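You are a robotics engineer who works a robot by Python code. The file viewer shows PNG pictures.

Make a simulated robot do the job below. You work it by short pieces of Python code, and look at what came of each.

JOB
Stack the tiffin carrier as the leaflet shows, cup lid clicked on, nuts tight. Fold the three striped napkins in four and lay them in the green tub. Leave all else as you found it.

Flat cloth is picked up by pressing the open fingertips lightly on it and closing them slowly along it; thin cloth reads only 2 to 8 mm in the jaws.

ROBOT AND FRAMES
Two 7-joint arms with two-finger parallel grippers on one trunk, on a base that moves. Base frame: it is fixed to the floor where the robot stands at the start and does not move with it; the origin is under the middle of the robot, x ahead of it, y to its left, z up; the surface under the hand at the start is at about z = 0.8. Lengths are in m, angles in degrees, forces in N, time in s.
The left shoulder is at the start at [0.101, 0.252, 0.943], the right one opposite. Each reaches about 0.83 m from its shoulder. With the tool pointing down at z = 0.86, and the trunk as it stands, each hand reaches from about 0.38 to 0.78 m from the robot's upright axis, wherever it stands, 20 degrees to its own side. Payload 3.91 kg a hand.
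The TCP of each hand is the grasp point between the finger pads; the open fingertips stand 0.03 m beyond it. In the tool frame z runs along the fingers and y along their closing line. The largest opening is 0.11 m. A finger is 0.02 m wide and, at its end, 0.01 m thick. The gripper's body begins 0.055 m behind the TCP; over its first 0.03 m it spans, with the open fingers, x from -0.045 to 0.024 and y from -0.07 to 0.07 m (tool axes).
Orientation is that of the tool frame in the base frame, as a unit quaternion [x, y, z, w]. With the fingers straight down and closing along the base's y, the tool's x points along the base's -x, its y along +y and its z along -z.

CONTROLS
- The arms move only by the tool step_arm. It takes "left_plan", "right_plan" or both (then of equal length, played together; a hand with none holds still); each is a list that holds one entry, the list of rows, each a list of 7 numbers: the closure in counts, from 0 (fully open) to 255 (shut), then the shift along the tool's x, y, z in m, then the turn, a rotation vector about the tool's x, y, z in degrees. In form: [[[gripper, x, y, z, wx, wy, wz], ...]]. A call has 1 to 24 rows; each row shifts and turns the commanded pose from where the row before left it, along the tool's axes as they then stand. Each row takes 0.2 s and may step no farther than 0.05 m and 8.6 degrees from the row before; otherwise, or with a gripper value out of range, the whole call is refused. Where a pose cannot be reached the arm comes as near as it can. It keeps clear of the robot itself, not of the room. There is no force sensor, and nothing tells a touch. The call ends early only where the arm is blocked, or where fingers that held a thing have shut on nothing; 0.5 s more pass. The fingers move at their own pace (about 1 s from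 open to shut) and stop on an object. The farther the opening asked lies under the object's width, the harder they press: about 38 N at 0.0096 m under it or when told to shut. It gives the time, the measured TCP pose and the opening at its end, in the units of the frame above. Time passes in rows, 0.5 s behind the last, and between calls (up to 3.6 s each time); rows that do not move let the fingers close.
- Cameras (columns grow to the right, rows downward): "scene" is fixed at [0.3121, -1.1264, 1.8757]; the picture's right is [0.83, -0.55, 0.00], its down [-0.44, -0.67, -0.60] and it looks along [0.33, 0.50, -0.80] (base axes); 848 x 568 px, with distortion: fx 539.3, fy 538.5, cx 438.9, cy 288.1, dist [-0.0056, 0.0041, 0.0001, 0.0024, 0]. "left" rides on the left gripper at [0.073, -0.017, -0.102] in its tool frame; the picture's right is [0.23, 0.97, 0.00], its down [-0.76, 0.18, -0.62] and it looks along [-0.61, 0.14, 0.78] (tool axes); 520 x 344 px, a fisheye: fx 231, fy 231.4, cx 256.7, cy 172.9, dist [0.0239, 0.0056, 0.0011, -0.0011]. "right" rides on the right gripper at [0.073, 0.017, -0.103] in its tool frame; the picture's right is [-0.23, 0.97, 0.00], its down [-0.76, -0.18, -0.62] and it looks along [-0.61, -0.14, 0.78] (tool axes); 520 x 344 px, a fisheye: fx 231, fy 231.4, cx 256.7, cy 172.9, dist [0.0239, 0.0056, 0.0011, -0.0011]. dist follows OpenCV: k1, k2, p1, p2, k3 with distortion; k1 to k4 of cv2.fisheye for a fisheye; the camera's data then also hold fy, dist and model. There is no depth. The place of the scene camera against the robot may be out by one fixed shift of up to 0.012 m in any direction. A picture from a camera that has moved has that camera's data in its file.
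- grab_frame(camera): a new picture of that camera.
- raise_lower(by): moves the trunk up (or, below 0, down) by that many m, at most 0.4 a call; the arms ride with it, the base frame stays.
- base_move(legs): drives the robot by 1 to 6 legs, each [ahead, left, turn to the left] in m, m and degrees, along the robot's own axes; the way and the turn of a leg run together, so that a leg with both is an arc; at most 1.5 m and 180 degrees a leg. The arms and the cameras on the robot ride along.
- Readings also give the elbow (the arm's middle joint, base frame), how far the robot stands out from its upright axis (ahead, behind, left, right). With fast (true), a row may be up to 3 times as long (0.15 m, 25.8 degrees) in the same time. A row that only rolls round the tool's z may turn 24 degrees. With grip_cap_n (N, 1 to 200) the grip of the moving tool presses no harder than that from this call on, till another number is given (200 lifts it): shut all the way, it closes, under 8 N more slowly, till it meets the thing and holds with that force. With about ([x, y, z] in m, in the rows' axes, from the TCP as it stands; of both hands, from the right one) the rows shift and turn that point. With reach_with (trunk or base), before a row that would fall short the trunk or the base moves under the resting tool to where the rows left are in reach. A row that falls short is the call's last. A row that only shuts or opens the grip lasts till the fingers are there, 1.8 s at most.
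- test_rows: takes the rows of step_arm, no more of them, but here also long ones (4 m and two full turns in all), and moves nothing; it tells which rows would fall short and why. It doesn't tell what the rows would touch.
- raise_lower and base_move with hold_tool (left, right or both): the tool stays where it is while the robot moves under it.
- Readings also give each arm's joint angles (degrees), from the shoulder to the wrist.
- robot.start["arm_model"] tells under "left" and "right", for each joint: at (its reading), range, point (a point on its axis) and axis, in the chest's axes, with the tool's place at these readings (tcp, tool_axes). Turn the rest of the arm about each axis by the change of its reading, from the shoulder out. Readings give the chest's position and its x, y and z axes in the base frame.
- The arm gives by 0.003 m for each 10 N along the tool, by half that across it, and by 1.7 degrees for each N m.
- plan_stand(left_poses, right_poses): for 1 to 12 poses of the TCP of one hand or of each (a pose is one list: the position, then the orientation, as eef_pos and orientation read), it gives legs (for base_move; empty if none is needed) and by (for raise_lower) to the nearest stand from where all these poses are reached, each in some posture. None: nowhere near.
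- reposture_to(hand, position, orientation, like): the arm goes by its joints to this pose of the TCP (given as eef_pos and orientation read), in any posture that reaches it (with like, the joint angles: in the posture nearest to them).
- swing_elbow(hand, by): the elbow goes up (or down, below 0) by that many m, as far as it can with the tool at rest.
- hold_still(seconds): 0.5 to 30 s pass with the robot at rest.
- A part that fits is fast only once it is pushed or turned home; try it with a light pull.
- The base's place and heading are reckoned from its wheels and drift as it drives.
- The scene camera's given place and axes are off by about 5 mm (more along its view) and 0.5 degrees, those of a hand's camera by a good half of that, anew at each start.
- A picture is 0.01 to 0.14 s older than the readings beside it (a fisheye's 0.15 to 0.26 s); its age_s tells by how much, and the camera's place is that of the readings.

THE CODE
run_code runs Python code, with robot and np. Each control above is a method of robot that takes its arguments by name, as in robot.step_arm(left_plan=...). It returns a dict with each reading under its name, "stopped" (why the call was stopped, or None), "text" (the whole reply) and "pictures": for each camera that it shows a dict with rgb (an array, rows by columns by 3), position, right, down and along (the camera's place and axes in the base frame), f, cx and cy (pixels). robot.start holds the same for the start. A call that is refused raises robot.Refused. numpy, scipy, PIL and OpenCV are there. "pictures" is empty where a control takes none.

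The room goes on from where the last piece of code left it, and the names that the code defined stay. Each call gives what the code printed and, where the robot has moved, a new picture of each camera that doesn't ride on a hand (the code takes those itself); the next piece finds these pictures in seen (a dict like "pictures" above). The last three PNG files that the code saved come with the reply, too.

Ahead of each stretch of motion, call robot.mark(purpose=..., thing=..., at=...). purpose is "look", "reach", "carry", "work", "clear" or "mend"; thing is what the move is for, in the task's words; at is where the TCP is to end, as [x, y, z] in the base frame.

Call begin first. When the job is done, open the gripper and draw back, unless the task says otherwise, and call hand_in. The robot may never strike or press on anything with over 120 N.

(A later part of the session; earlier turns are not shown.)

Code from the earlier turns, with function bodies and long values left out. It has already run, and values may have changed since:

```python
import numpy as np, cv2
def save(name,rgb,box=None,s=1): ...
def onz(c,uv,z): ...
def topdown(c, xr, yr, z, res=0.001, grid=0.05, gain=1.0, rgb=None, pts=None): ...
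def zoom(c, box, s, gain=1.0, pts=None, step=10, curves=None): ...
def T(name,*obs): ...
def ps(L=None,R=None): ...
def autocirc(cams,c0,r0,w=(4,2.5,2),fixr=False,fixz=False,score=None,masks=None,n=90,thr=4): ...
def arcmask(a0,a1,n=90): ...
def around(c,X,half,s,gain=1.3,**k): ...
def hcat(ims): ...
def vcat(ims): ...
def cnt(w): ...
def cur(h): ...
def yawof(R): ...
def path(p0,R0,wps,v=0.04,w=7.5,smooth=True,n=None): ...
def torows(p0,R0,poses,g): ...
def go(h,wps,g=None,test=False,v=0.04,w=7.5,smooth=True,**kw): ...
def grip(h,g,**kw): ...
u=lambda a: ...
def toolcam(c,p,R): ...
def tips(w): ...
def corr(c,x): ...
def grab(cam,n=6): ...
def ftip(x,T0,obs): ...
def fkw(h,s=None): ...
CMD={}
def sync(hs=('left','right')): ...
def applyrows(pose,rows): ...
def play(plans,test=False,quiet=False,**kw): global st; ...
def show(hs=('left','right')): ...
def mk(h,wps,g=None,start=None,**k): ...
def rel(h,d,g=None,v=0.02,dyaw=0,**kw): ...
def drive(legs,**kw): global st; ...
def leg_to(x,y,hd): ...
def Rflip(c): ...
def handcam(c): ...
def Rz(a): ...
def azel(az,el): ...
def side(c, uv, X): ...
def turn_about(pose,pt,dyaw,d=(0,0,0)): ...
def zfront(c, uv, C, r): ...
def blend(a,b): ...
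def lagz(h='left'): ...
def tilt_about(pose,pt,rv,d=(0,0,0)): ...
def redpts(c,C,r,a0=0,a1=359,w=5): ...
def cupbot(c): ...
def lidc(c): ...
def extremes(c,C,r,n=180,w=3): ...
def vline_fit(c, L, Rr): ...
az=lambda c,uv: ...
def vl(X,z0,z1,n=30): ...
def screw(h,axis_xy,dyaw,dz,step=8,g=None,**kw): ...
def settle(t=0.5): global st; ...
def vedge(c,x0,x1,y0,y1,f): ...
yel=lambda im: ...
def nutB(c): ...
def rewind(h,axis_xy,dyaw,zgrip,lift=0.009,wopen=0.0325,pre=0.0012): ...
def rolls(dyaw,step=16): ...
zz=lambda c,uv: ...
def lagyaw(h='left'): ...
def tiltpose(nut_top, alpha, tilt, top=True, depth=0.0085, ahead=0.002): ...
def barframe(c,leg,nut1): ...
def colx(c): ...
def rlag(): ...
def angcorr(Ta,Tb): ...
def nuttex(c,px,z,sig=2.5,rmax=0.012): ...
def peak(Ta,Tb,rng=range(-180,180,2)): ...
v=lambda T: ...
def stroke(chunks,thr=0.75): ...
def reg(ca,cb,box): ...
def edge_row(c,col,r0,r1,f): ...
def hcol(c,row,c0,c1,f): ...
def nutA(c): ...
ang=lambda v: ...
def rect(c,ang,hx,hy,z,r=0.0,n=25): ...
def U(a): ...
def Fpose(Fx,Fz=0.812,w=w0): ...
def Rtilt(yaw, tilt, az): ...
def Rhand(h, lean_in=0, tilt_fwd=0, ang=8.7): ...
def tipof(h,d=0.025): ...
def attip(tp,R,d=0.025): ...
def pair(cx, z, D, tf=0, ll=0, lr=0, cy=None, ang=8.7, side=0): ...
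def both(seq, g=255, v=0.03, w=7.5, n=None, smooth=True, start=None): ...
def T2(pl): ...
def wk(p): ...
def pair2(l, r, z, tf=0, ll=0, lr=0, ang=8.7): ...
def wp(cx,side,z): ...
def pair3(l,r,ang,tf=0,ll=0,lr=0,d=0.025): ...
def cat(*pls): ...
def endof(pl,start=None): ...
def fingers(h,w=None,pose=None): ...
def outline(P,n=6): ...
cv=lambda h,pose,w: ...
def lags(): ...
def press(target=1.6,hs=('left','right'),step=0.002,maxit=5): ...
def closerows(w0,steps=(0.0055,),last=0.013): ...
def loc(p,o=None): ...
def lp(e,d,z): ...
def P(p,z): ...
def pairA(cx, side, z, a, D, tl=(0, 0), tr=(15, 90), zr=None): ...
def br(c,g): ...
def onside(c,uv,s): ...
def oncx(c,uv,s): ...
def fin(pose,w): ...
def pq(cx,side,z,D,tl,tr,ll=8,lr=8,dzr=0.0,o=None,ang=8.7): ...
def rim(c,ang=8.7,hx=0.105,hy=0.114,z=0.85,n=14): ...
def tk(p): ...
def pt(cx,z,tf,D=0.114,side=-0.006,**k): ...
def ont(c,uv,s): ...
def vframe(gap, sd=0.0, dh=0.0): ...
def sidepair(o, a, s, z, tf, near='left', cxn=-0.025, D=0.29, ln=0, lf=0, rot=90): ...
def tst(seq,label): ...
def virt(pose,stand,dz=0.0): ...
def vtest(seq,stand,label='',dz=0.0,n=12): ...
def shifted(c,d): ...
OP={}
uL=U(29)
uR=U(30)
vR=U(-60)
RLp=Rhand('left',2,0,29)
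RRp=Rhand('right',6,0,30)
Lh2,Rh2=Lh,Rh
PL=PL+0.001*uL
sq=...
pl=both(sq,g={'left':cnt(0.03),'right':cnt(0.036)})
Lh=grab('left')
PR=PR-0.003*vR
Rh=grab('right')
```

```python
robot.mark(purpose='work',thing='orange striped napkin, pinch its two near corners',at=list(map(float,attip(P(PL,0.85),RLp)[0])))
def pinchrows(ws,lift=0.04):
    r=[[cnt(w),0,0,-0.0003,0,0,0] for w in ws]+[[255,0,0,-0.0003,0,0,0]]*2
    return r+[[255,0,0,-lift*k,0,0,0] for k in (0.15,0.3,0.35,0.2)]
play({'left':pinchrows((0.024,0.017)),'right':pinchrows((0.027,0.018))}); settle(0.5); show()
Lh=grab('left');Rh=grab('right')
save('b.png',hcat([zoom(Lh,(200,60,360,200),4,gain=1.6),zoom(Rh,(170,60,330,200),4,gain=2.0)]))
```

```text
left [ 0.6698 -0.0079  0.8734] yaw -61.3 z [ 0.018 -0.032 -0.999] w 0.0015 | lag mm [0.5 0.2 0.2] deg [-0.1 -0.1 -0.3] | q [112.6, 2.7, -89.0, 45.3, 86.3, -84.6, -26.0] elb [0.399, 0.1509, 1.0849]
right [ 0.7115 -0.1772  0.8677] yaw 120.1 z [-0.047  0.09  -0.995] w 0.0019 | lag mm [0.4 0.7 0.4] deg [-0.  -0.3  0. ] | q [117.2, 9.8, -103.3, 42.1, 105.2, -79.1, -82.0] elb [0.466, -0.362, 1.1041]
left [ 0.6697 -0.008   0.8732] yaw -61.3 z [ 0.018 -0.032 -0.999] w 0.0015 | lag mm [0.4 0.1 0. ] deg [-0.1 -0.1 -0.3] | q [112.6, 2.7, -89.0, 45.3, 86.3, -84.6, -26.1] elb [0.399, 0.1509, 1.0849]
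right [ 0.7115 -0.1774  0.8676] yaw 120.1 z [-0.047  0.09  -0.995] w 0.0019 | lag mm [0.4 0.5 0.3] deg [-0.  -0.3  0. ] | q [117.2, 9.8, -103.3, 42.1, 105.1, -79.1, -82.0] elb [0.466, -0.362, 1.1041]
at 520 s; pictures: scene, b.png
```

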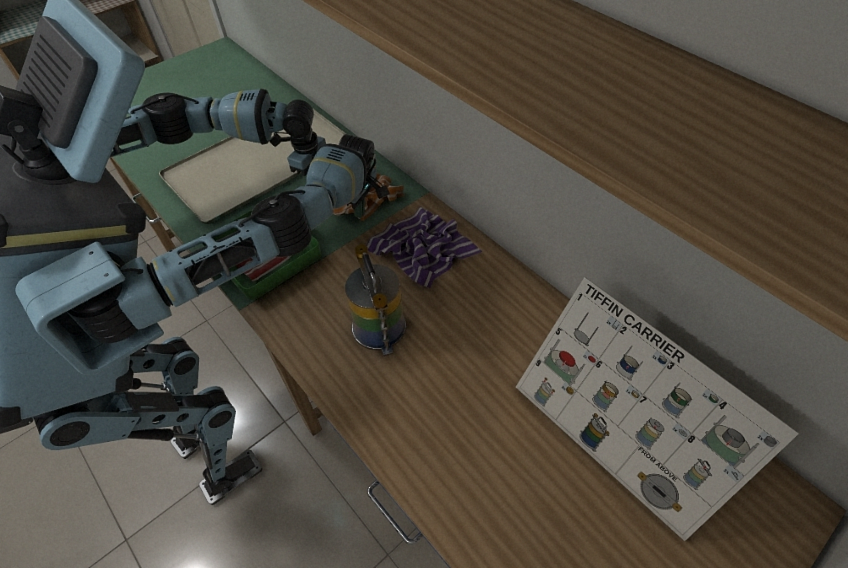

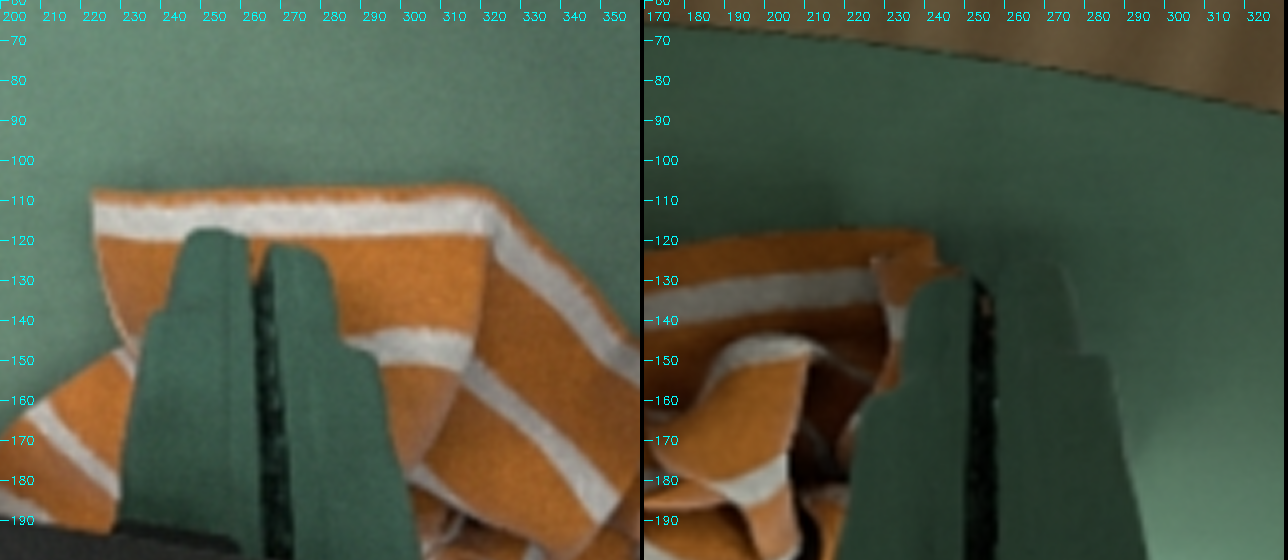

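```python
Sh=grab('scene')
save('a.png',hcat([br(Lh,1.6),br(Rh,1.8)]))
for z in (0.806,0.815,0.825,0.835):
    a=onz(Lh,(223,107),z); s1=onz(Lh,(300,113.5),z); s2=onz(Lh,(305,146),z); r=onz(Lh,(321,107),z); e2=onz(Lh,(232,147),z); e1=onz(Lh,(224,114.5),z)
    print(z,a.round(4),r.round(4),'spacing',np.linalg.norm(s1-s2).round(4),np.linalg.norm(e1-e2).round(4),'len',np.linalg.norm(a-r).round(4),ang(r-a))
save('b.png',zoom(Lh,(170,80,400,230),4,gain=1.7))
```

```text
0.806 [ 0.6461 -0.0277  0.806 ] [0.7035 0.0256 0.806 ] spacing 0.0326 0.0323 len 0.0783 42.85525139351451
0.815 [ 0.6445 -0.0236  0.815 ] [0.6989 0.0268 0.815 ] spacing 0.0308 0.0306 len 0.0741 42.85525139351448
0.825 [ 0.6428 -0.0191  0.825 ] [0.6937 0.0281 0.825 ] spacing 0.0289 0.0287 len 0.0695 42.855251393514514
0.835 [ 0.641  -0.0146  0.835 ] [0.6885 0.0295 0.835 ] spacing 0.027 0.0267 len 0.0648 42.85525139351443
at 520 s; pictures: a.png, b.png
```

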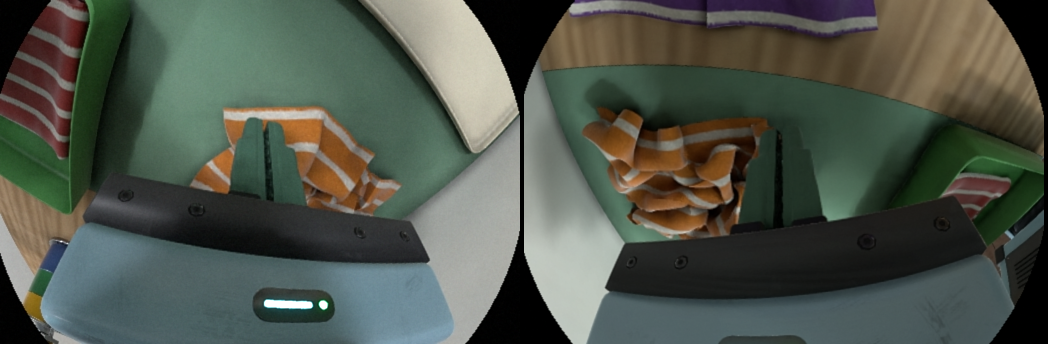

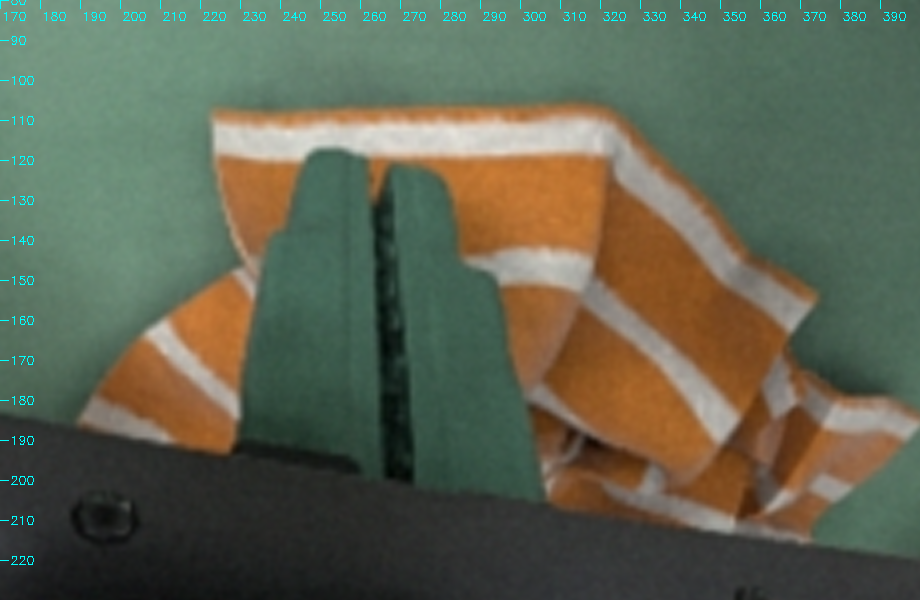

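```python
Lh3=Lh
A3=onz(Lh,(223,107),0.825)
uL=U(40); vL=U(-50)
RLp=Rhand('left',3,38,40)
Ep=A3+0.011*vL
pre=attip(P(Ep-0.02*uL,0.842),RLp)
mid=attip(P(Ep-0.012*uL,0.852),Rhand('left',3,20,35))
robot.mark(purpose='mend',thing='orange striped napkin, its near-left corner',at=list(map(float,attip(P(Ep+0.015*uL,0.83),RLp)[0])))
rows=mk('left',[mid,pre],cnt(0.04),v=0.02)
if T2({'left':rows}):
    play({'left':rows}); settle(0.5); show()
Lh=grab('left');Rh=grab('right')
save('a.png',hcat([br(Lh,1.6),br(Rh,1.8)]))
save('b.png',zoom(Lh,(190,60,390,200),5,gain=1.7))
```

```text
8 rows: every row is in reach
left [ 0.6214 -0.0491  0.8622] yaw -52.1 z [ 0.503  0.352 -0.789] w 0.0395 | lag mm [-0.5  0.2  0.5] deg [-0.   0.3 -0.3] | q [116.3, 2.8, -106.0, 80.6, 54.2, -86.5, 25.8] elb [0.4001, 0.1529, 1.0971]
left [ 0.6214 -0.0495  0.8617] yaw -52.1 z [ 0.505  0.352 -0.788] w 0.0395 | lag mm [-0.5 -0.2  0. ] deg [-0.1  0.1 -0.3] | q [116.2, 2.7, -106.0, 80.6, 54.1, -86.5, 25.9] elb [0.3999, 0.1522, 1.0971]
right [ 0.7115 -0.1774  0.8674] yaw 120.1 z [-0.047  0.09  -0.995] w 0.0019 | lag mm [0.4 0.5 0.1] deg [-0.  -0.3  0. ] | q [117.2, 9.8, -103.3, 42.1, 105.1, -79.1, -82.0] elb [0.4661, -0.3629, 1.104]
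at 522 s; pictures: scene, a.png, b.png
```

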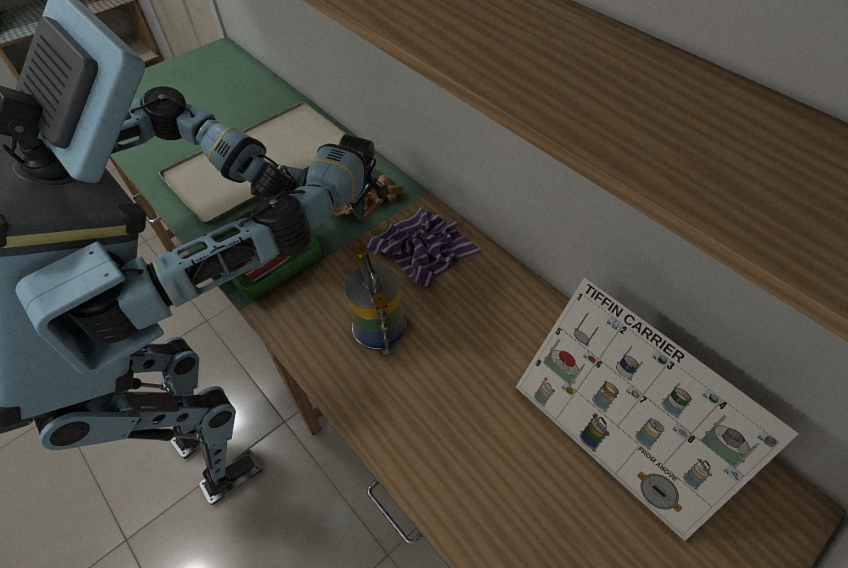

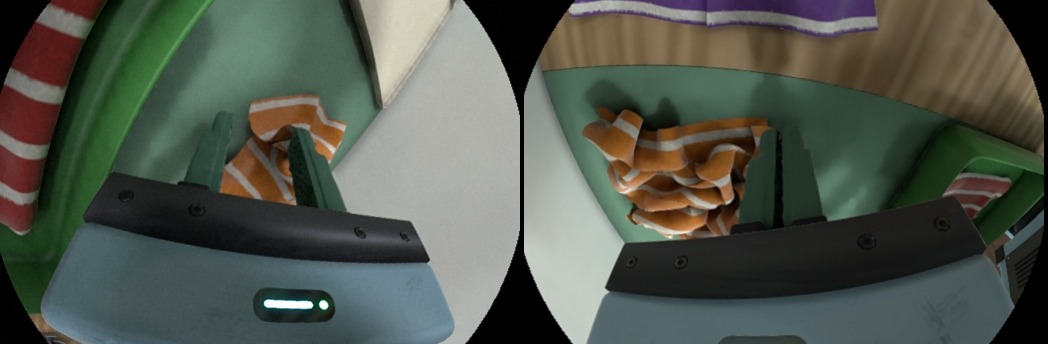

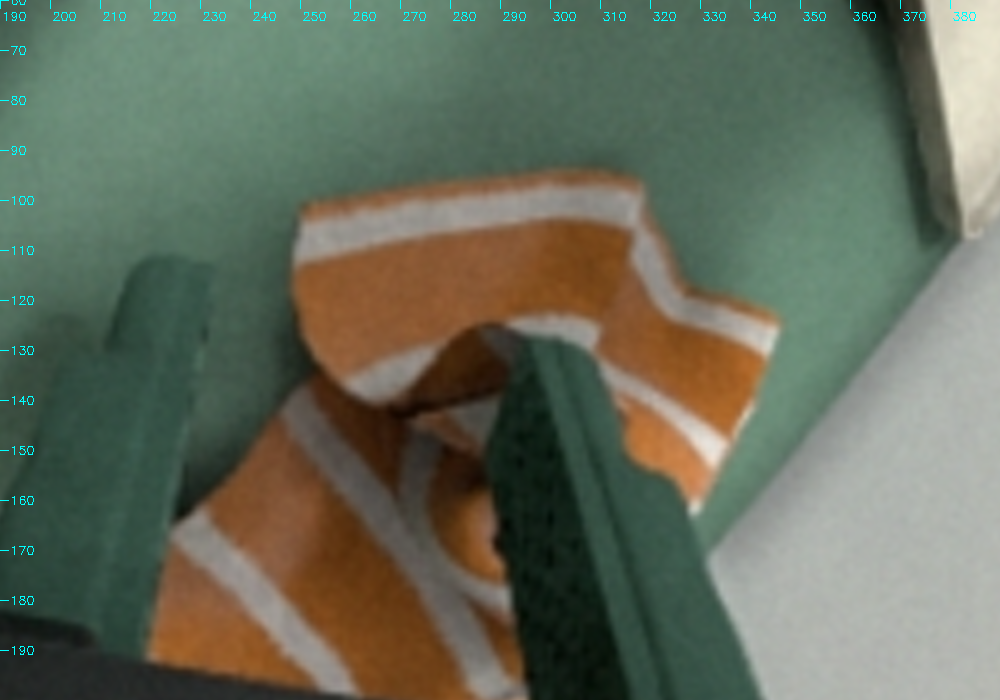

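```python
A4=T('corner',(Lh,(250.5,101)),(Lh3,(223,107)))
B4=T('s1 end',(Lh,(249.2,108.5)),(Lh3,(223.5,115)))
R4=T('ridge',(Lh,(318,96.5)),(Lh3,(321,107.5)))
R5=T('ridge s2',(Lh,(309.5,128)),(Lh3,(317,148)))
S4=T('s2 end',(Lh,(263,138.5)),(Lh3,(233,148)))
print(tipof('left'))
for p in (A4,B4,R4,R5,S4): print(((p-Ep)@uL).round(4),((p-Ep)@vL).round(4),p[2].round(4))
# the lower cloth part beside the corner
for uv in ((246,141),(225,166),(255,134)): 
    p=onz(Lh,uv,0.808); print('low',((p-Ep)@uL).round(4),((p-Ep)@vL).round(4))
```

```text
corner [ 0.6455 -0.0269  0.8041] [array([-0.1,  2.1]), array([ 0.3, -2.1])]
s1 end [ 0.65   -0.0319  0.8045] [array([-0. ,  2.4]), array([ 0.3, -2.3])]
ridge [0.7019 0.0258 0.8099] [array([-0.,  0.]), array([ 0., -0.])]
ridge s2 [ 7.272e-01 -1.000e-04  8.129e-01] [array([-0. ,  0.4]), array([ 0.1, -0.4])]
s2 end [ 0.6705 -0.0425  0.8199] [array([0.1, 2.9]), array([ 0.5, -2.9])]
[ 0.63401756 -0.0407063   0.84199041]
-0.0029 -0.0033 0.8041
-0.0027 0.0035 0.8045
0.0742 -0.0075 0.8099
0.0769 0.0287 0.8129
0.0062 0.0247 0.8199
low -0.0015 0.0308
low -0.0187 0.0534
low 0.0067 0.0253
at 522 s; pictures: none, as the robot has not moved
```

```python
A5=(onz(Lh,(250.5,101),0.806)+onz(Lh3,(223,107),0.806))/2; print(onz(Lh,(250.5,101),0.806),A5)
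uL=U(41); vL=U(-49)
RLp=Rhand('left',2,0,41)
PL=A5+0.020*uL+0.0105*vL
rows=mk('left',[attip(P(PL-0.008*uL,0.843),Rhand('left',2,14,41)),attip(P(PL,0.822),RLp)],cnt(0.031),v=0.016)
if T2({'left':rows}):
    play({'left':rows}); settle(0.5); show(('left',))
Lh=grab('left')
save('b.png',zoom(Lh,(200,70,360,200),5,gain=1.7,curves=fin(attip(P(PL,0.811),RLp),0.031)))
```

```text
[ 0.64194581 -0.02593828  0.806     ] [ 0.6440239  -0.02680082  0.806     ]
8 rows: every row is in reach
left [ 0.6644 -0.021   0.8466] yaw -49.1 z [ 0.023 -0.026 -0.999] w 0.0308 | lag mm [-1.  -0.1 -0.4] deg [ 0.  -0.  -0.1] | q [109.4, 1.4, -87.9, 45.3, 82.7, -83.1, -12.4] elb [0.397, 0.1432, 1.067]
left [ 0.6645 -0.0209  0.8465] yaw -49.1 z [ 0.023 -0.026 -0.999] w 0.0308 | lag mm [-0.9  0.  -0.5] deg [ 0.  -0.  -0.1] | q [109.4, 1.3, -87.9, 45.2, 82.8, -83.1, -12.5] elb [0.397, 0.1432, 1.067]
at 525 s; pictures: scene, b.png
```

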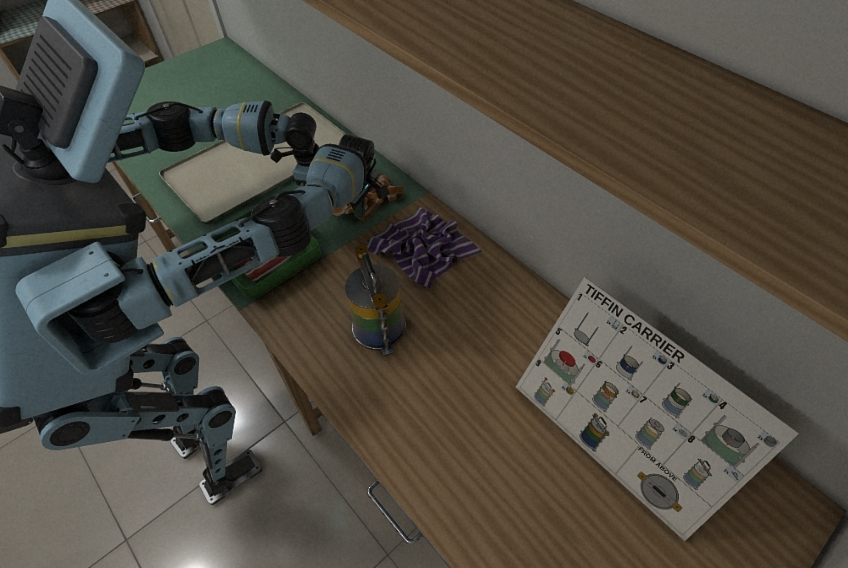

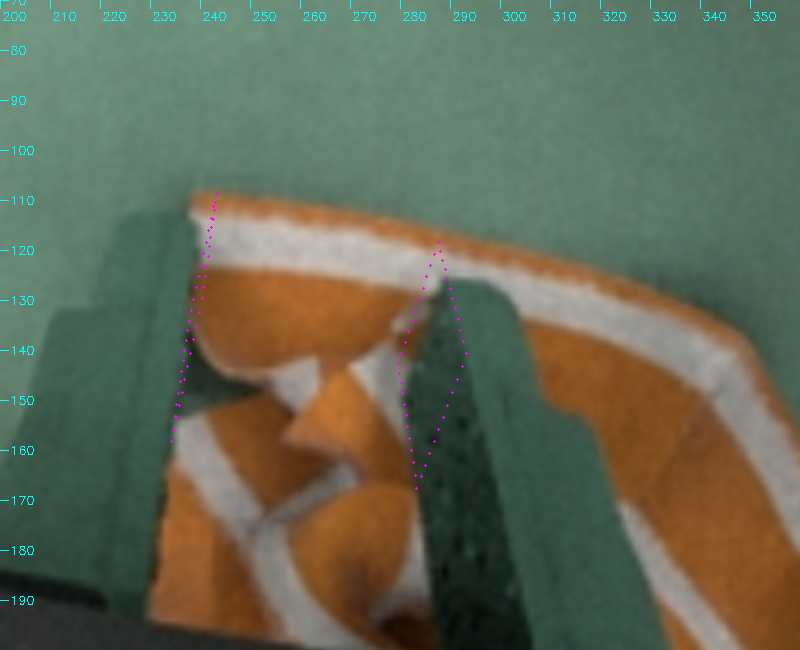

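```python
PL=PL+0.0015*uL-0.002*vL
go('left',[attip(P(PL,0.8065),RLp)],cnt(0.031),v=0.007); settle(0.5); show(('left',))
Lh=grab('left')
save('b.png',zoom(Lh,(200,70,360,200),5,gain=1.7))
```

```text
left [ 0.6652 -0.0194  0.8371] yaw -49.2 z [ 0.029 -0.029 -0.999] w 0.0308 | lag mm [-0.1 -0.9  5.6] deg [-0.1 -0.3 -0.2] | q [108.5, 1.2, -87.9, 44.4, 82.0, -82.0, -13.1] elb [0.3969, 0.1421, 1.0621]
left [ 0.6652 -0.0194  0.8371] yaw -49.2 z [ 0.03  -0.027 -0.999] w 0.0308 | lag mm [-0.1 -0.9  5.6] deg [-0.  -0.4 -0.2] | q [108.5, 1.2, -87.9, 44.5, 82.0, -82.0, -13.1] elb [0.397, 0.142, 1.0609]
at 527 s; pictures: scene, b.png
```

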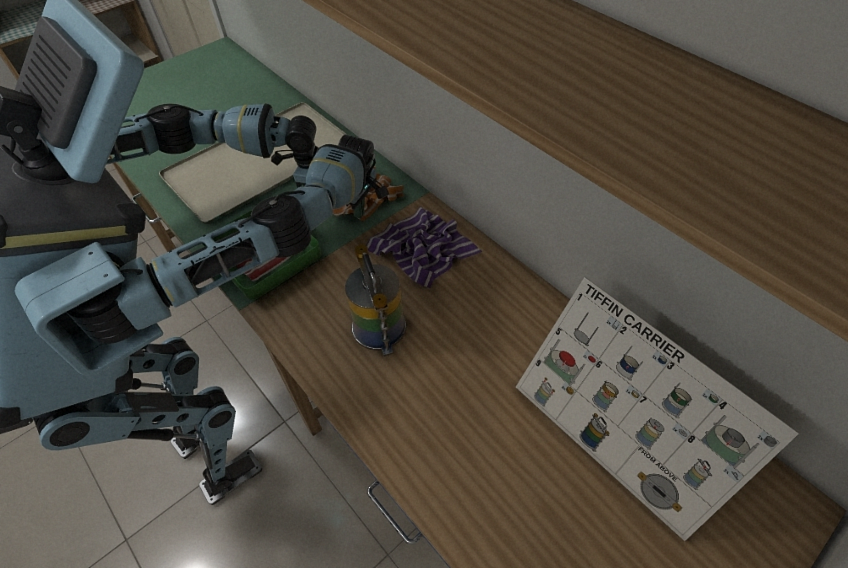

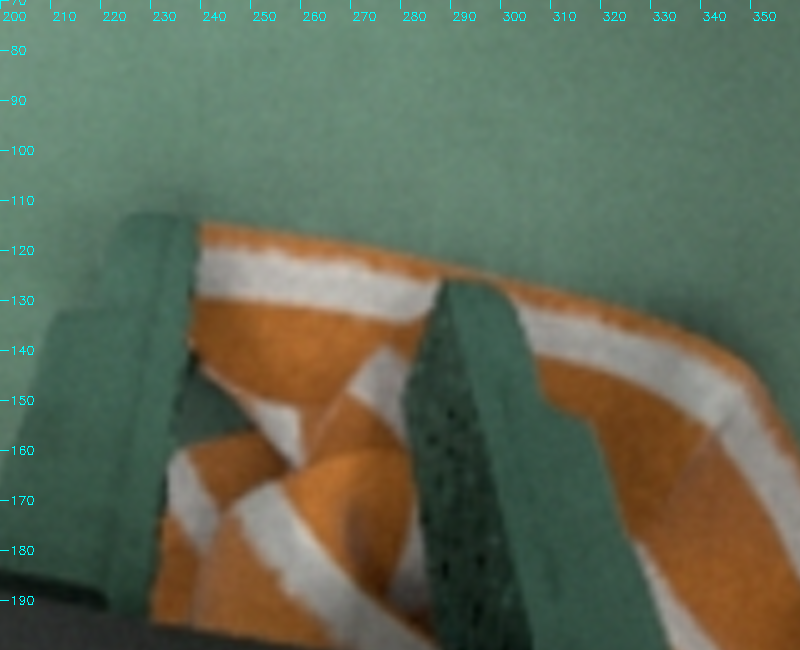

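```python
play({'left':[[cnt(w),0,0,-0.0003,0,0,0] for w in (0.024,0.016)]}); show(('left',))
Lh=grab('left')
save('b.png',zoom(Lh,(200,70,360,200),5,gain=1.7))
```

```text
left [ 0.6674 -0.0173  0.8371] yaw -48.9 z [ 0.031 -0.023 -0.999] w 0.0163 | lag mm [2.2 1.1 5. ] deg [ 0.2 -0.5  0.1] | q [108.6, 1.0, -88.0, 43.8, 81.8, -82.1, -13.2] elb [0.3971, 0.1411, 1.0621]
left [ 0.6674 -0.0173  0.8371] yaw -48.9 z [ 0.031 -0.023 -0.999] w 0.0163 | lag mm [2.2 1.1 5. ] deg [ 0.2 -0.5  0.1] | q [108.6, 1.0, -88.0, 43.8, 81.8, -82.1, -13.2] elb [0.3971, 0.1411, 1.0621]
at 528 s; pictures: scene, b.png
```

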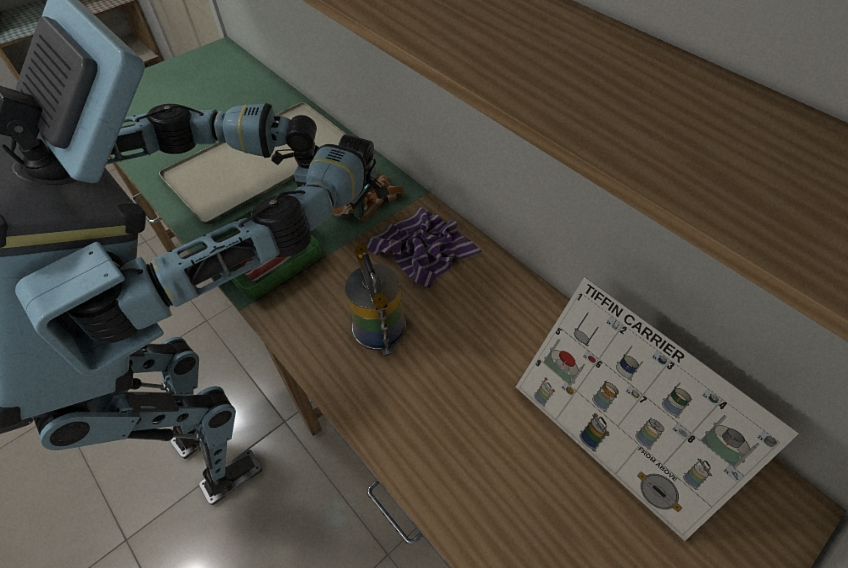

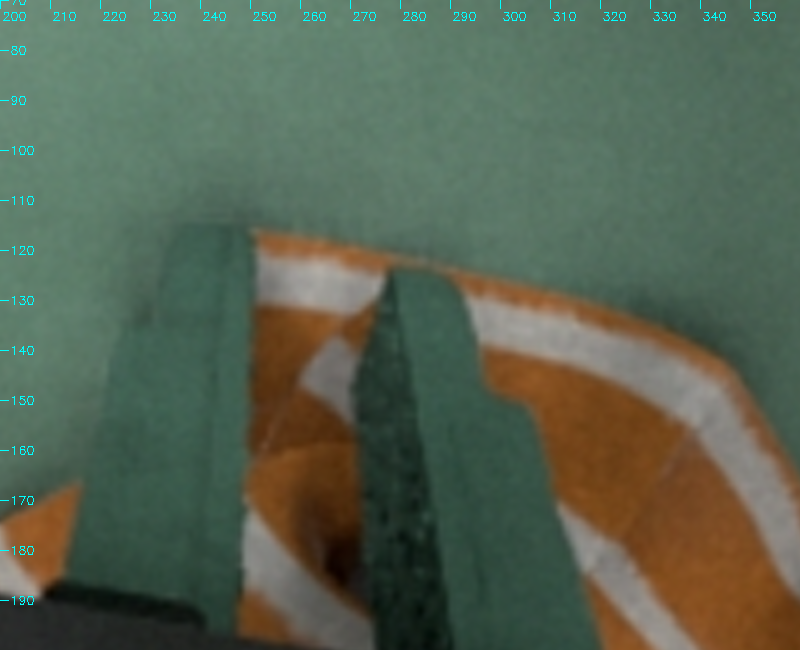

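```python
PL=PL-0.004*uL+0.001*vL
RLp=Rhand('left',4,1,41)
r1=mk('left',[attip(P(PL+0.005*uL,0.820),RLp)],cnt(0.018),smooth=False,n=1)
r2=mk('left',[attip(P(PL,0.821),RLp)],cnt(0.045),start=applyrows(CMD['left'],r1),smooth=False,n=2)
play({'left':r1+r2}); settle(0.5); show(('left',))
Lh=grab('left')
save('b.png',zoom(Lh,(200,70,360,200),5,gain=1.7,curves=fin(attip(P(PL,0.811),RLp),0.045)))
```

```text
left [ 0.6623 -0.0215  0.8459] yaw -49.0 z [ 0.052 -0.039 -0.998] w 0.0452 | lag mm [ 0.3 -0.  -0. ] deg [0.1 0.4 0.1] | q [110.0, 3.7, -89.8, 49.9, 83.6, -80.5, -9.7] elb [0.397, 0.156, 1.069]
left [ 0.6624 -0.0213  0.846 ] yaw -49.0 z [ 0.052 -0.039 -0.998] w 0.0452 | lag mm [0.4 0.2 0.1] deg [0.1 0.4 0.1] | q [110.0, 3.7, -89.8, 49.9, 83.6, -80.6, -9.8] elb [0.397, 0.156, 1.069]
at 529 s; pictures: scene, b.png
```

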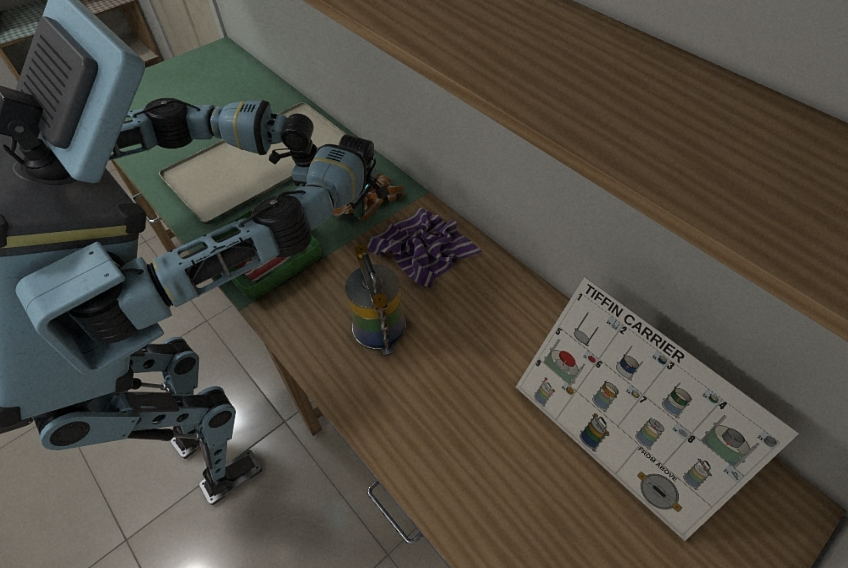

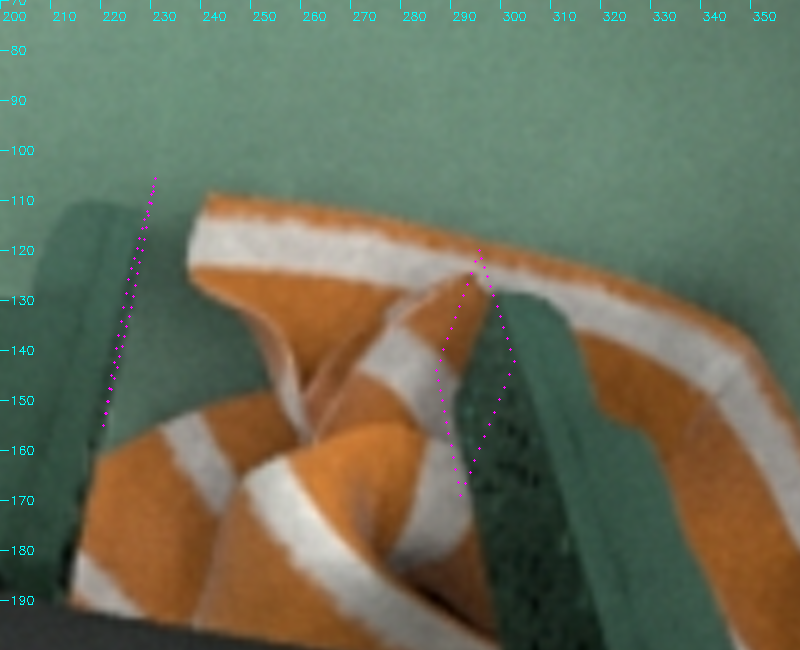

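```python
PL=PL+0.0055*uL-0.001*vL
r1=mk('left',[attip(P(PL,0.819),RLp),attip(P(PL,0.809),RLp)],cnt(0.045),v=0.006,smooth=False)
PL2=PL-0.03*vL-0.004*uL
r2=mk('left',[attip(P(PL2,0.809),RLp)],cnt(0.045),start=applyrows(CMD['left'],r1),v=0.008)
play({'left':r1+r2}); settle(0.5); show(('left',))
Lh=grab('left')
save('b.png',zoom(Lh,(200,70,380,200),5,gain=1.7))
```

```text
left [0.6437 0.001  0.8362] yaw -48.9 z [ 0.063 -0.046 -0.997] w 0.0452 | lag mm [ 0.9 -1.9  2.3] deg [-0.3 -0.2  0.2] | q [108.7, 10.7, -89.6, 60.7, 81.9, -79.7, -5.8] elb [0.3889, 0.196, 1.061]
left [0.6436 0.0012 0.8361] yaw -48.9 z [ 0.06  -0.047 -0.997] w 0.0452 | lag mm [ 0.8 -1.7  2.2] deg [-0.3 -0.   0.2] | q [108.6, 10.7, -89.6, 60.6, 81.9, -79.7, -5.8] elb [0.3891, 0.197, 1.0609]
at 532 s; pictures: scene, b.png
```

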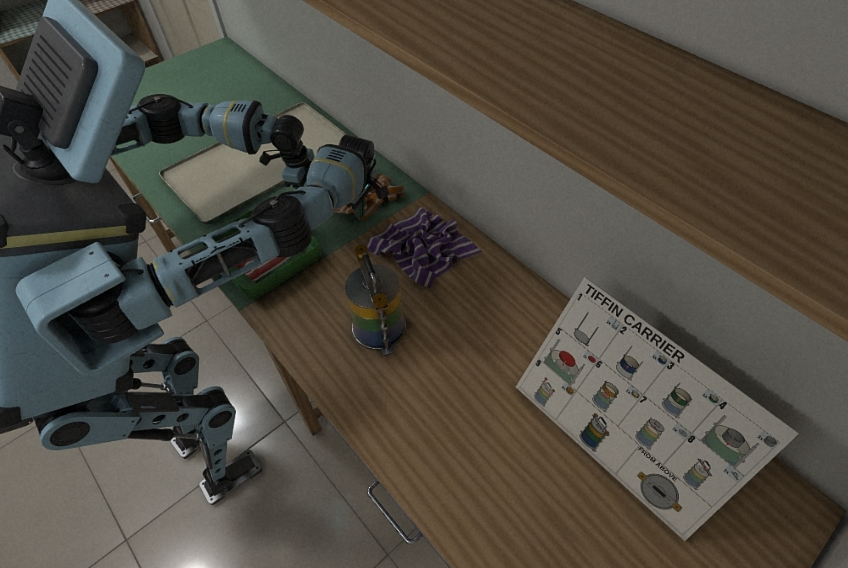

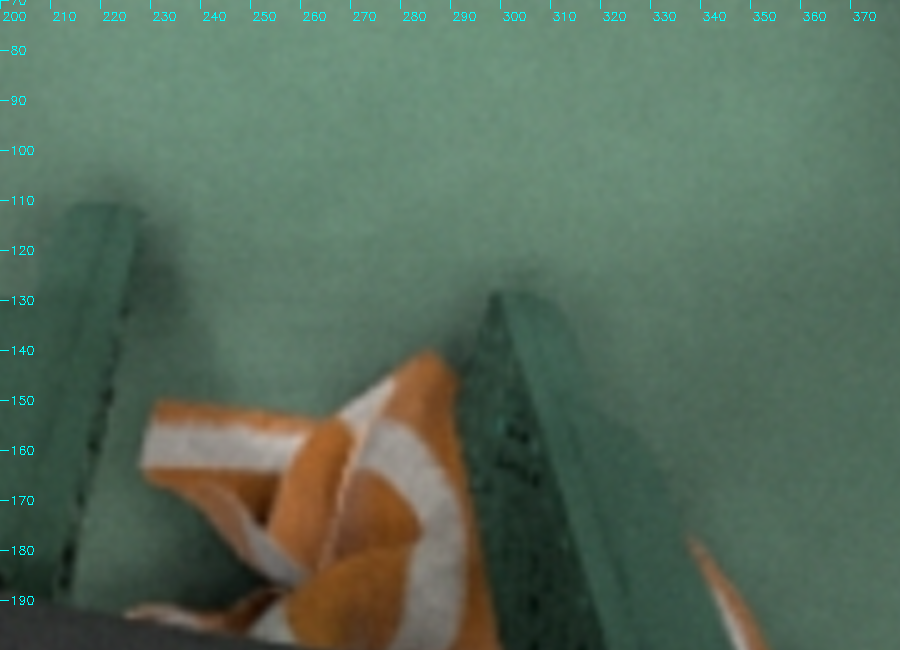

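```python
A6=onz(Lh,(231.5,150),0.806); B6=onz(Lh,(265,152.5),0.806); print(A6,B6,ang(B6-A6),np.linalg.norm(B6-A6))
print('strip inner',onz(Lh,(228.5,164),0.806), 'cone tip',onz(Lh,(286,141),0.82))
print('right tip',tipof('right'))
save('a.png',br(Lh,1.6))
save('b.png',topdown(Lh,(0.52,0.80),(-0.12,0.18),0.808,res=0.0005,gain=1.6))
```

```text
[ 0.64516748 -0.02527762  0.806     ] [ 0.66064192 -0.00746473  0.806     ] 49.01845009902096 0.023595708214245992
strip inner [ 0.65384933 -0.03538322  0.806     ] cone tip [0.65147009 0.01382714 0.82      ]
right tip [ 0.70967052 -0.1756342   0.84203326]
at 532 s; pictures: a.png, b.png
```

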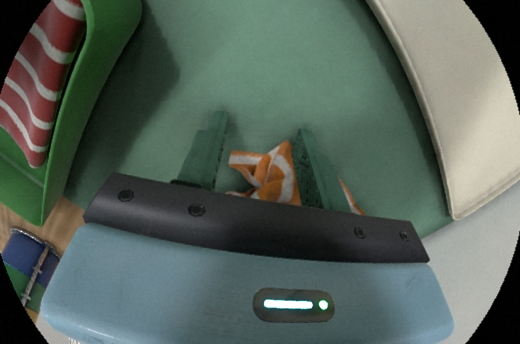

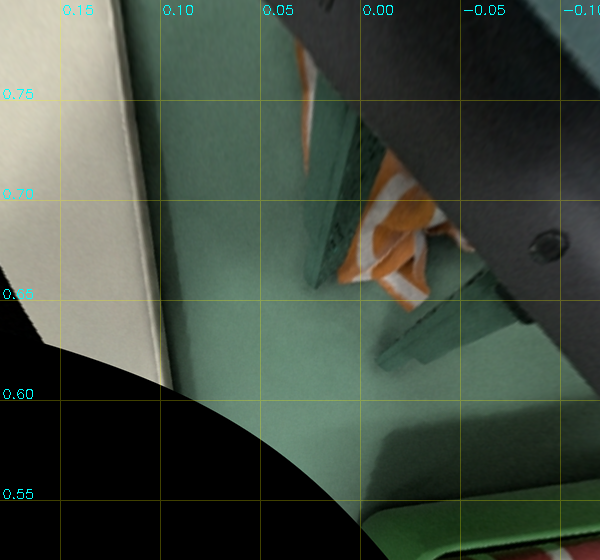

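```python
uL=U(47); vL=U(-43)
Rpin=Rhand('left',10,8,40)
# lowest corner of the closed fingertips in the tool frame
cs=[np.array([sx*0.01,sy*0.0105,0.03]) for sx in(-1,1) for sy in(-1,1)]
low=min(cs,key=lambda c:Rpin.apply(c)[2]); print(low)
def pinpose(p,z): return (P(p,z)-Rpin.apply(low),Rpin)
Pp=A6+0.002*uL+0.003*vL
r1=mk('left',[attip(P(PL2,0.84),RLp)],cnt(0.045),v=0.02,smooth=False)
r2=mk('left',[pinpose(Pp,0.835),pinpose(Pp,0.816)],255,start=applyrows(CMD['left'],r1),v=0.012)
play({'left':r1+r2}); settle(0.5); show(('left',))
Lh=grab('left')
save('b.png',zoom(Lh,(200,70,380,200),5,gain=1.7,pts=[P(Pp,0.806)]))
```

```text
[ 0.01   -0.0105  0.03  ]
left [ 0.657  -0.0255  0.8481] yaw -51.3 z [ 0.209 -0.042 -0.977] w 0.0 | lag mm [ 0.7  0.  -0.3] deg [0.2 0.4 0.1] | q [109.9, 9.6, -91.0, 64.7, 75.8, -74.4, -1.0] elb [0.3911, 0.1899, 1.0682]
left [ 0.6571 -0.0257  0.8484] yaw -51.3 z [ 0.211 -0.042 -0.977] w 0.0 | lag mm [ 0.8 -0.2 -0. ] deg [0.1 0.3 0.1] | q [109.9, 9.6, -91.0, 64.7, 75.8, -74.4, -1.0] elb [0.3911, 0.1899, 1.0682]
at 534 s; pictures: scene, b.png
```

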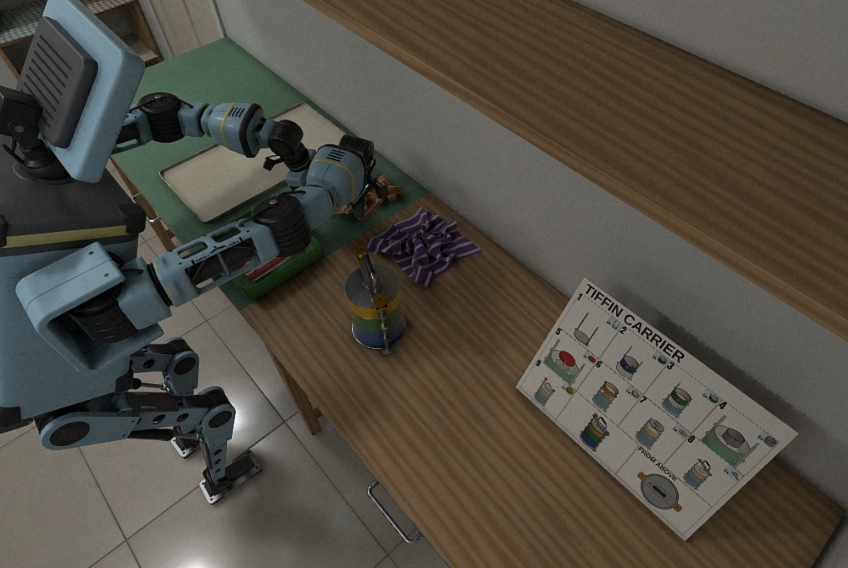

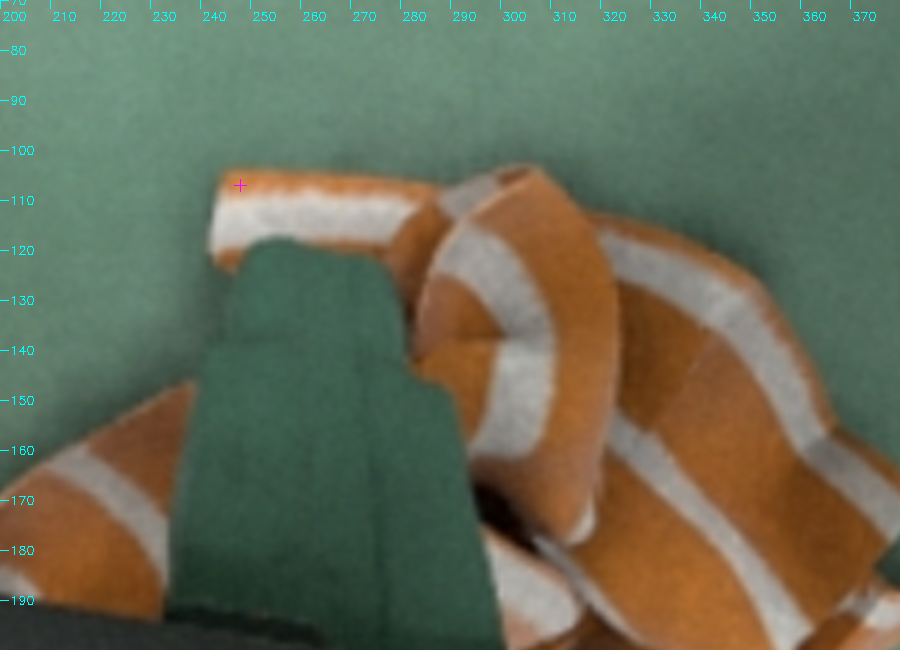

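```python
go('left',[pinpose(Pp,0.801)],255,v=0.007); settle(0.5); show(('left',))
Lh=grab('left')
save('b.png',zoom(Lh,(200,70,380,200),5,gain=1.7,pts=[P(Pp,0.806)]))
```

```text
left [ 0.657  -0.0255  0.8385] yaw -51.4 z [ 0.216 -0.045 -0.975] w 0.0 | lag mm [0.7 0.  5.1] deg [-0.  0.  0.] | q [108.8, 9.4, -91.1, 64.1, 74.9, -73.3, -1.2] elb [0.39, 0.1891, 1.062]
left [ 0.657  -0.0255  0.8385] yaw -51.4 z [ 0.215 -0.047 -0.975] w 0.0 | lag mm [0.7 0.  5.1] deg [-0.1  0.1  0. ] | q [108.8, 9.4, -91.1, 64.2, 74.9, -73.4, -1.2] elb [0.39, 0.1891, 1.062]
at 536 s; pictures: scene, b.png
```

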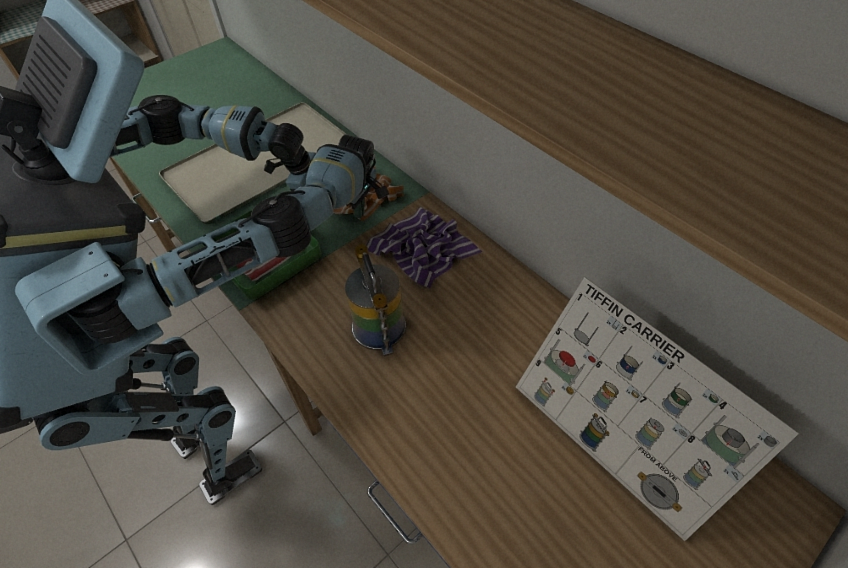

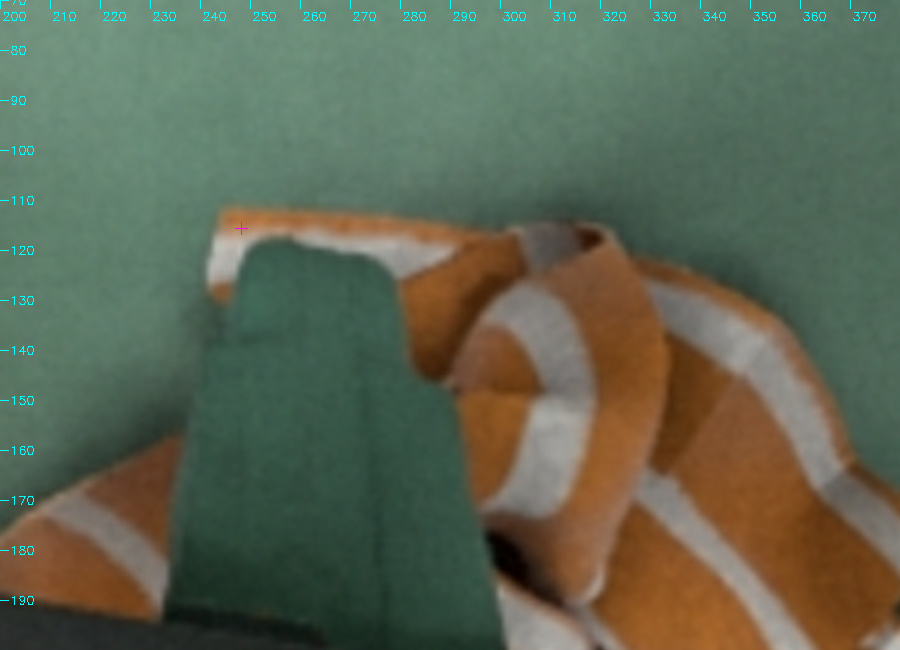

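```python
Pp2=np.array([0.615,0.012,0])
tR=tipof('right')
sq=[{'left':pinpose(Pp+(P(Pp2,Pp[2])-Pp)*0.15,0.803),'right':attip(np.array([0.705,-0.19,0.865]),Rhand('right',6,3,27))},
    {'left':pinpose(Pp2,0.803),'right':attip(np.array([0.695,-0.228,0.90]),Rhand('right',6,8,20))}]
pl=both(sq,v=0.012)
if T2(pl):
    play(pl); settle(0.5); show()
Lh=grab('left');Rh=grab('right')
save('a.png',hcat([br(Lh,1.6),br(Rh,1.8)]))
save('b.png',zoom(Lh,(180,70,380,200),5,gain=1.7))
print(np.linalg.norm(tipof('right')-P(Pp2,0.806)))
```

```text
9 rows: every row is in reach
left [0.6234 0.0103 0.8385] yaw -51.4 z [ 0.221 -0.049 -0.974] w 0.0 | lag mm [ 0.8 -2.   3.1] deg [-0.3 -0.2  0. ] | q [109.0, 19.3, -92.3, 78.8, 73.7, -73.2, 3.9] elb [0.3739, 0.2439, 1.0652]
right [ 0.6921 -0.2313  0.9249] yaw 110.7 z [ 0.093  0.147 -0.985] w 0.0019 | lag mm [-0.5  0.3  0.3] deg [ 0.1  0.1 -0.1] | q [125.9, 28.2, -104.6, 71.4, 101.4, -71.9, -61.7] elb [0.4521, -0.4689, 1.1509]
left [0.6234 0.0102 0.8385] yaw -51.4 z [ 0.221 -0.049 -0.974] w 0.0 | lag mm [ 0.8 -2.1  3.1] deg [-0.3 -0.2  0. ] | q [109.0, 19.3, -92.3, 78.8, 73.7, -73.2, 3.9] elb [0.3739, 0.2439, 1.0652]
right [ 0.6922 -0.2315  0.925 ] yaw 110.7 z [ 0.093  0.147 -0.985] w 0.0019 | lag mm [-0.4  0.1  0.4] deg [ 0.1  0.1 -0.1] | q [125.9, 28.3, -104.6, 71.4, 101.4, -71.9, -61.7] elb [0.4521, -0.4689, 1.1509]
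0.26971749979793175
at 539 s; pictures: scene, a.png, b.png
```

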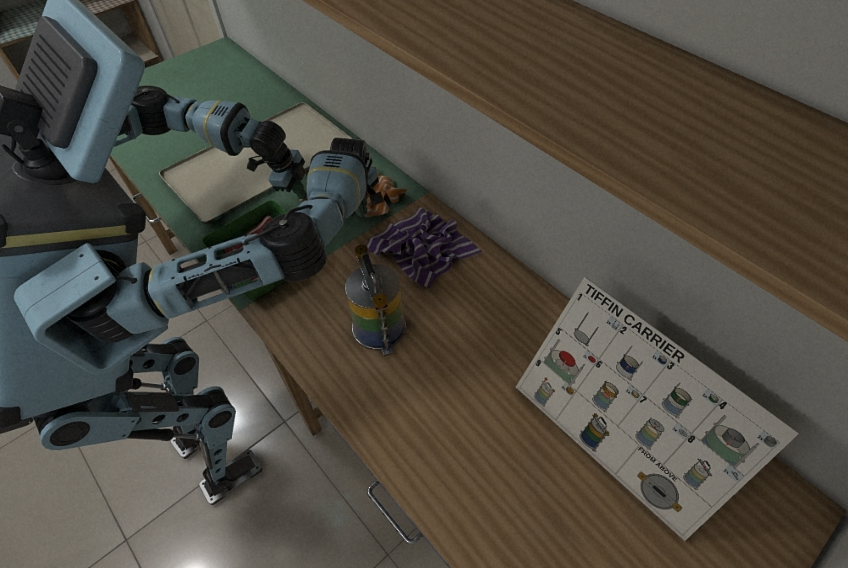

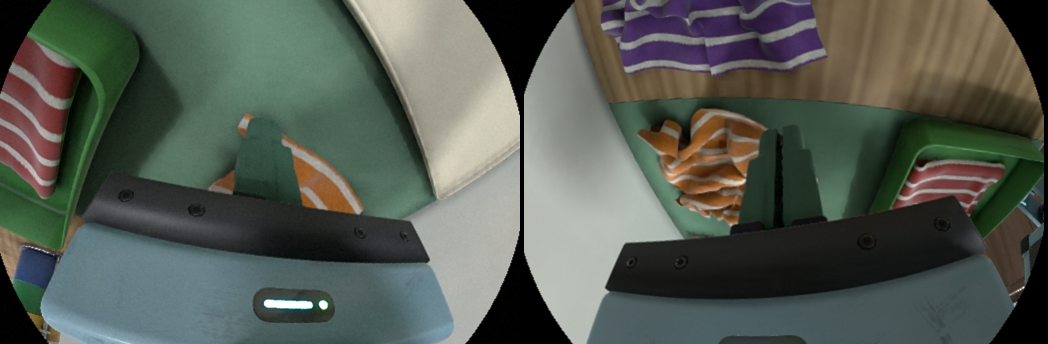

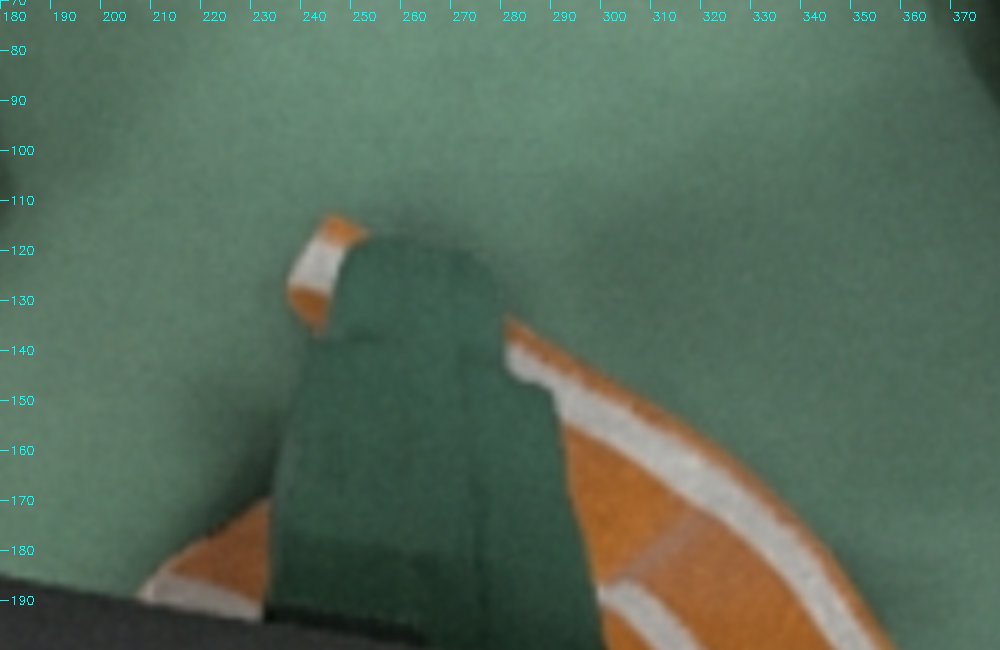

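```python
A7=onz(Lh,(245.5,112.5),0.806); B7=onz(Lh,(300,145),0.806); print(A7,B7,ang(B7-A7))
aL=float(ang(B7-A7)); uL=U(aL); vL=U(aL-90)
PL=A7+0.018*uL+0.011*vL
RLp=Rhand('left',2,0.5,aL)
r1=mk('left',[pinpose(Pp2,0.822)],255,v=0.012,smooth=False)
r2=mk('left',[attip(P(PL,0.838),RLp)],cnt(0.042),start=applyrows(CMD['left'],r1),v=0.012)
play({'left':r1+r2}); settle(0.6); show(('left',))
Lh=grab('left')
save('b.png',zoom(Lh,(180,70,380,200),5,gain=1.7,curves=fin(attip(P(PL,0.811),RLp),0.042)))
```

```text
[0.61213233 0.00993136 0.806     ] [0.66044591 0.02221808 0.806     ] 14.268533506224923
left [0.632  0.0039 0.8632] yaw -76.0 z [ 0.017 -0.036 -0.999] w 0.0418 | lag mm [ 0.1 -0.6  0.2] deg [-0.3 -0.  -0.2] | q [111.2, 12.0, -89.5, 63.6, 85.1, -83.8, -31.6] elb [0.389, 0.204, 1.0769]
left [0.6319 0.0042 0.8631] yaw -75.8 z [ 0.019 -0.038 -0.999] w 0.0418 | lag mm [ 0.  -0.3  0.1] deg [-0.3 -0.1 -0. ] | q [111.2, 12.1, -89.5, 63.7, 85.0, -83.8, -31.5] elb [0.389, 0.204, 1.0769]
at 542 s; pictures: scene, b.png
```

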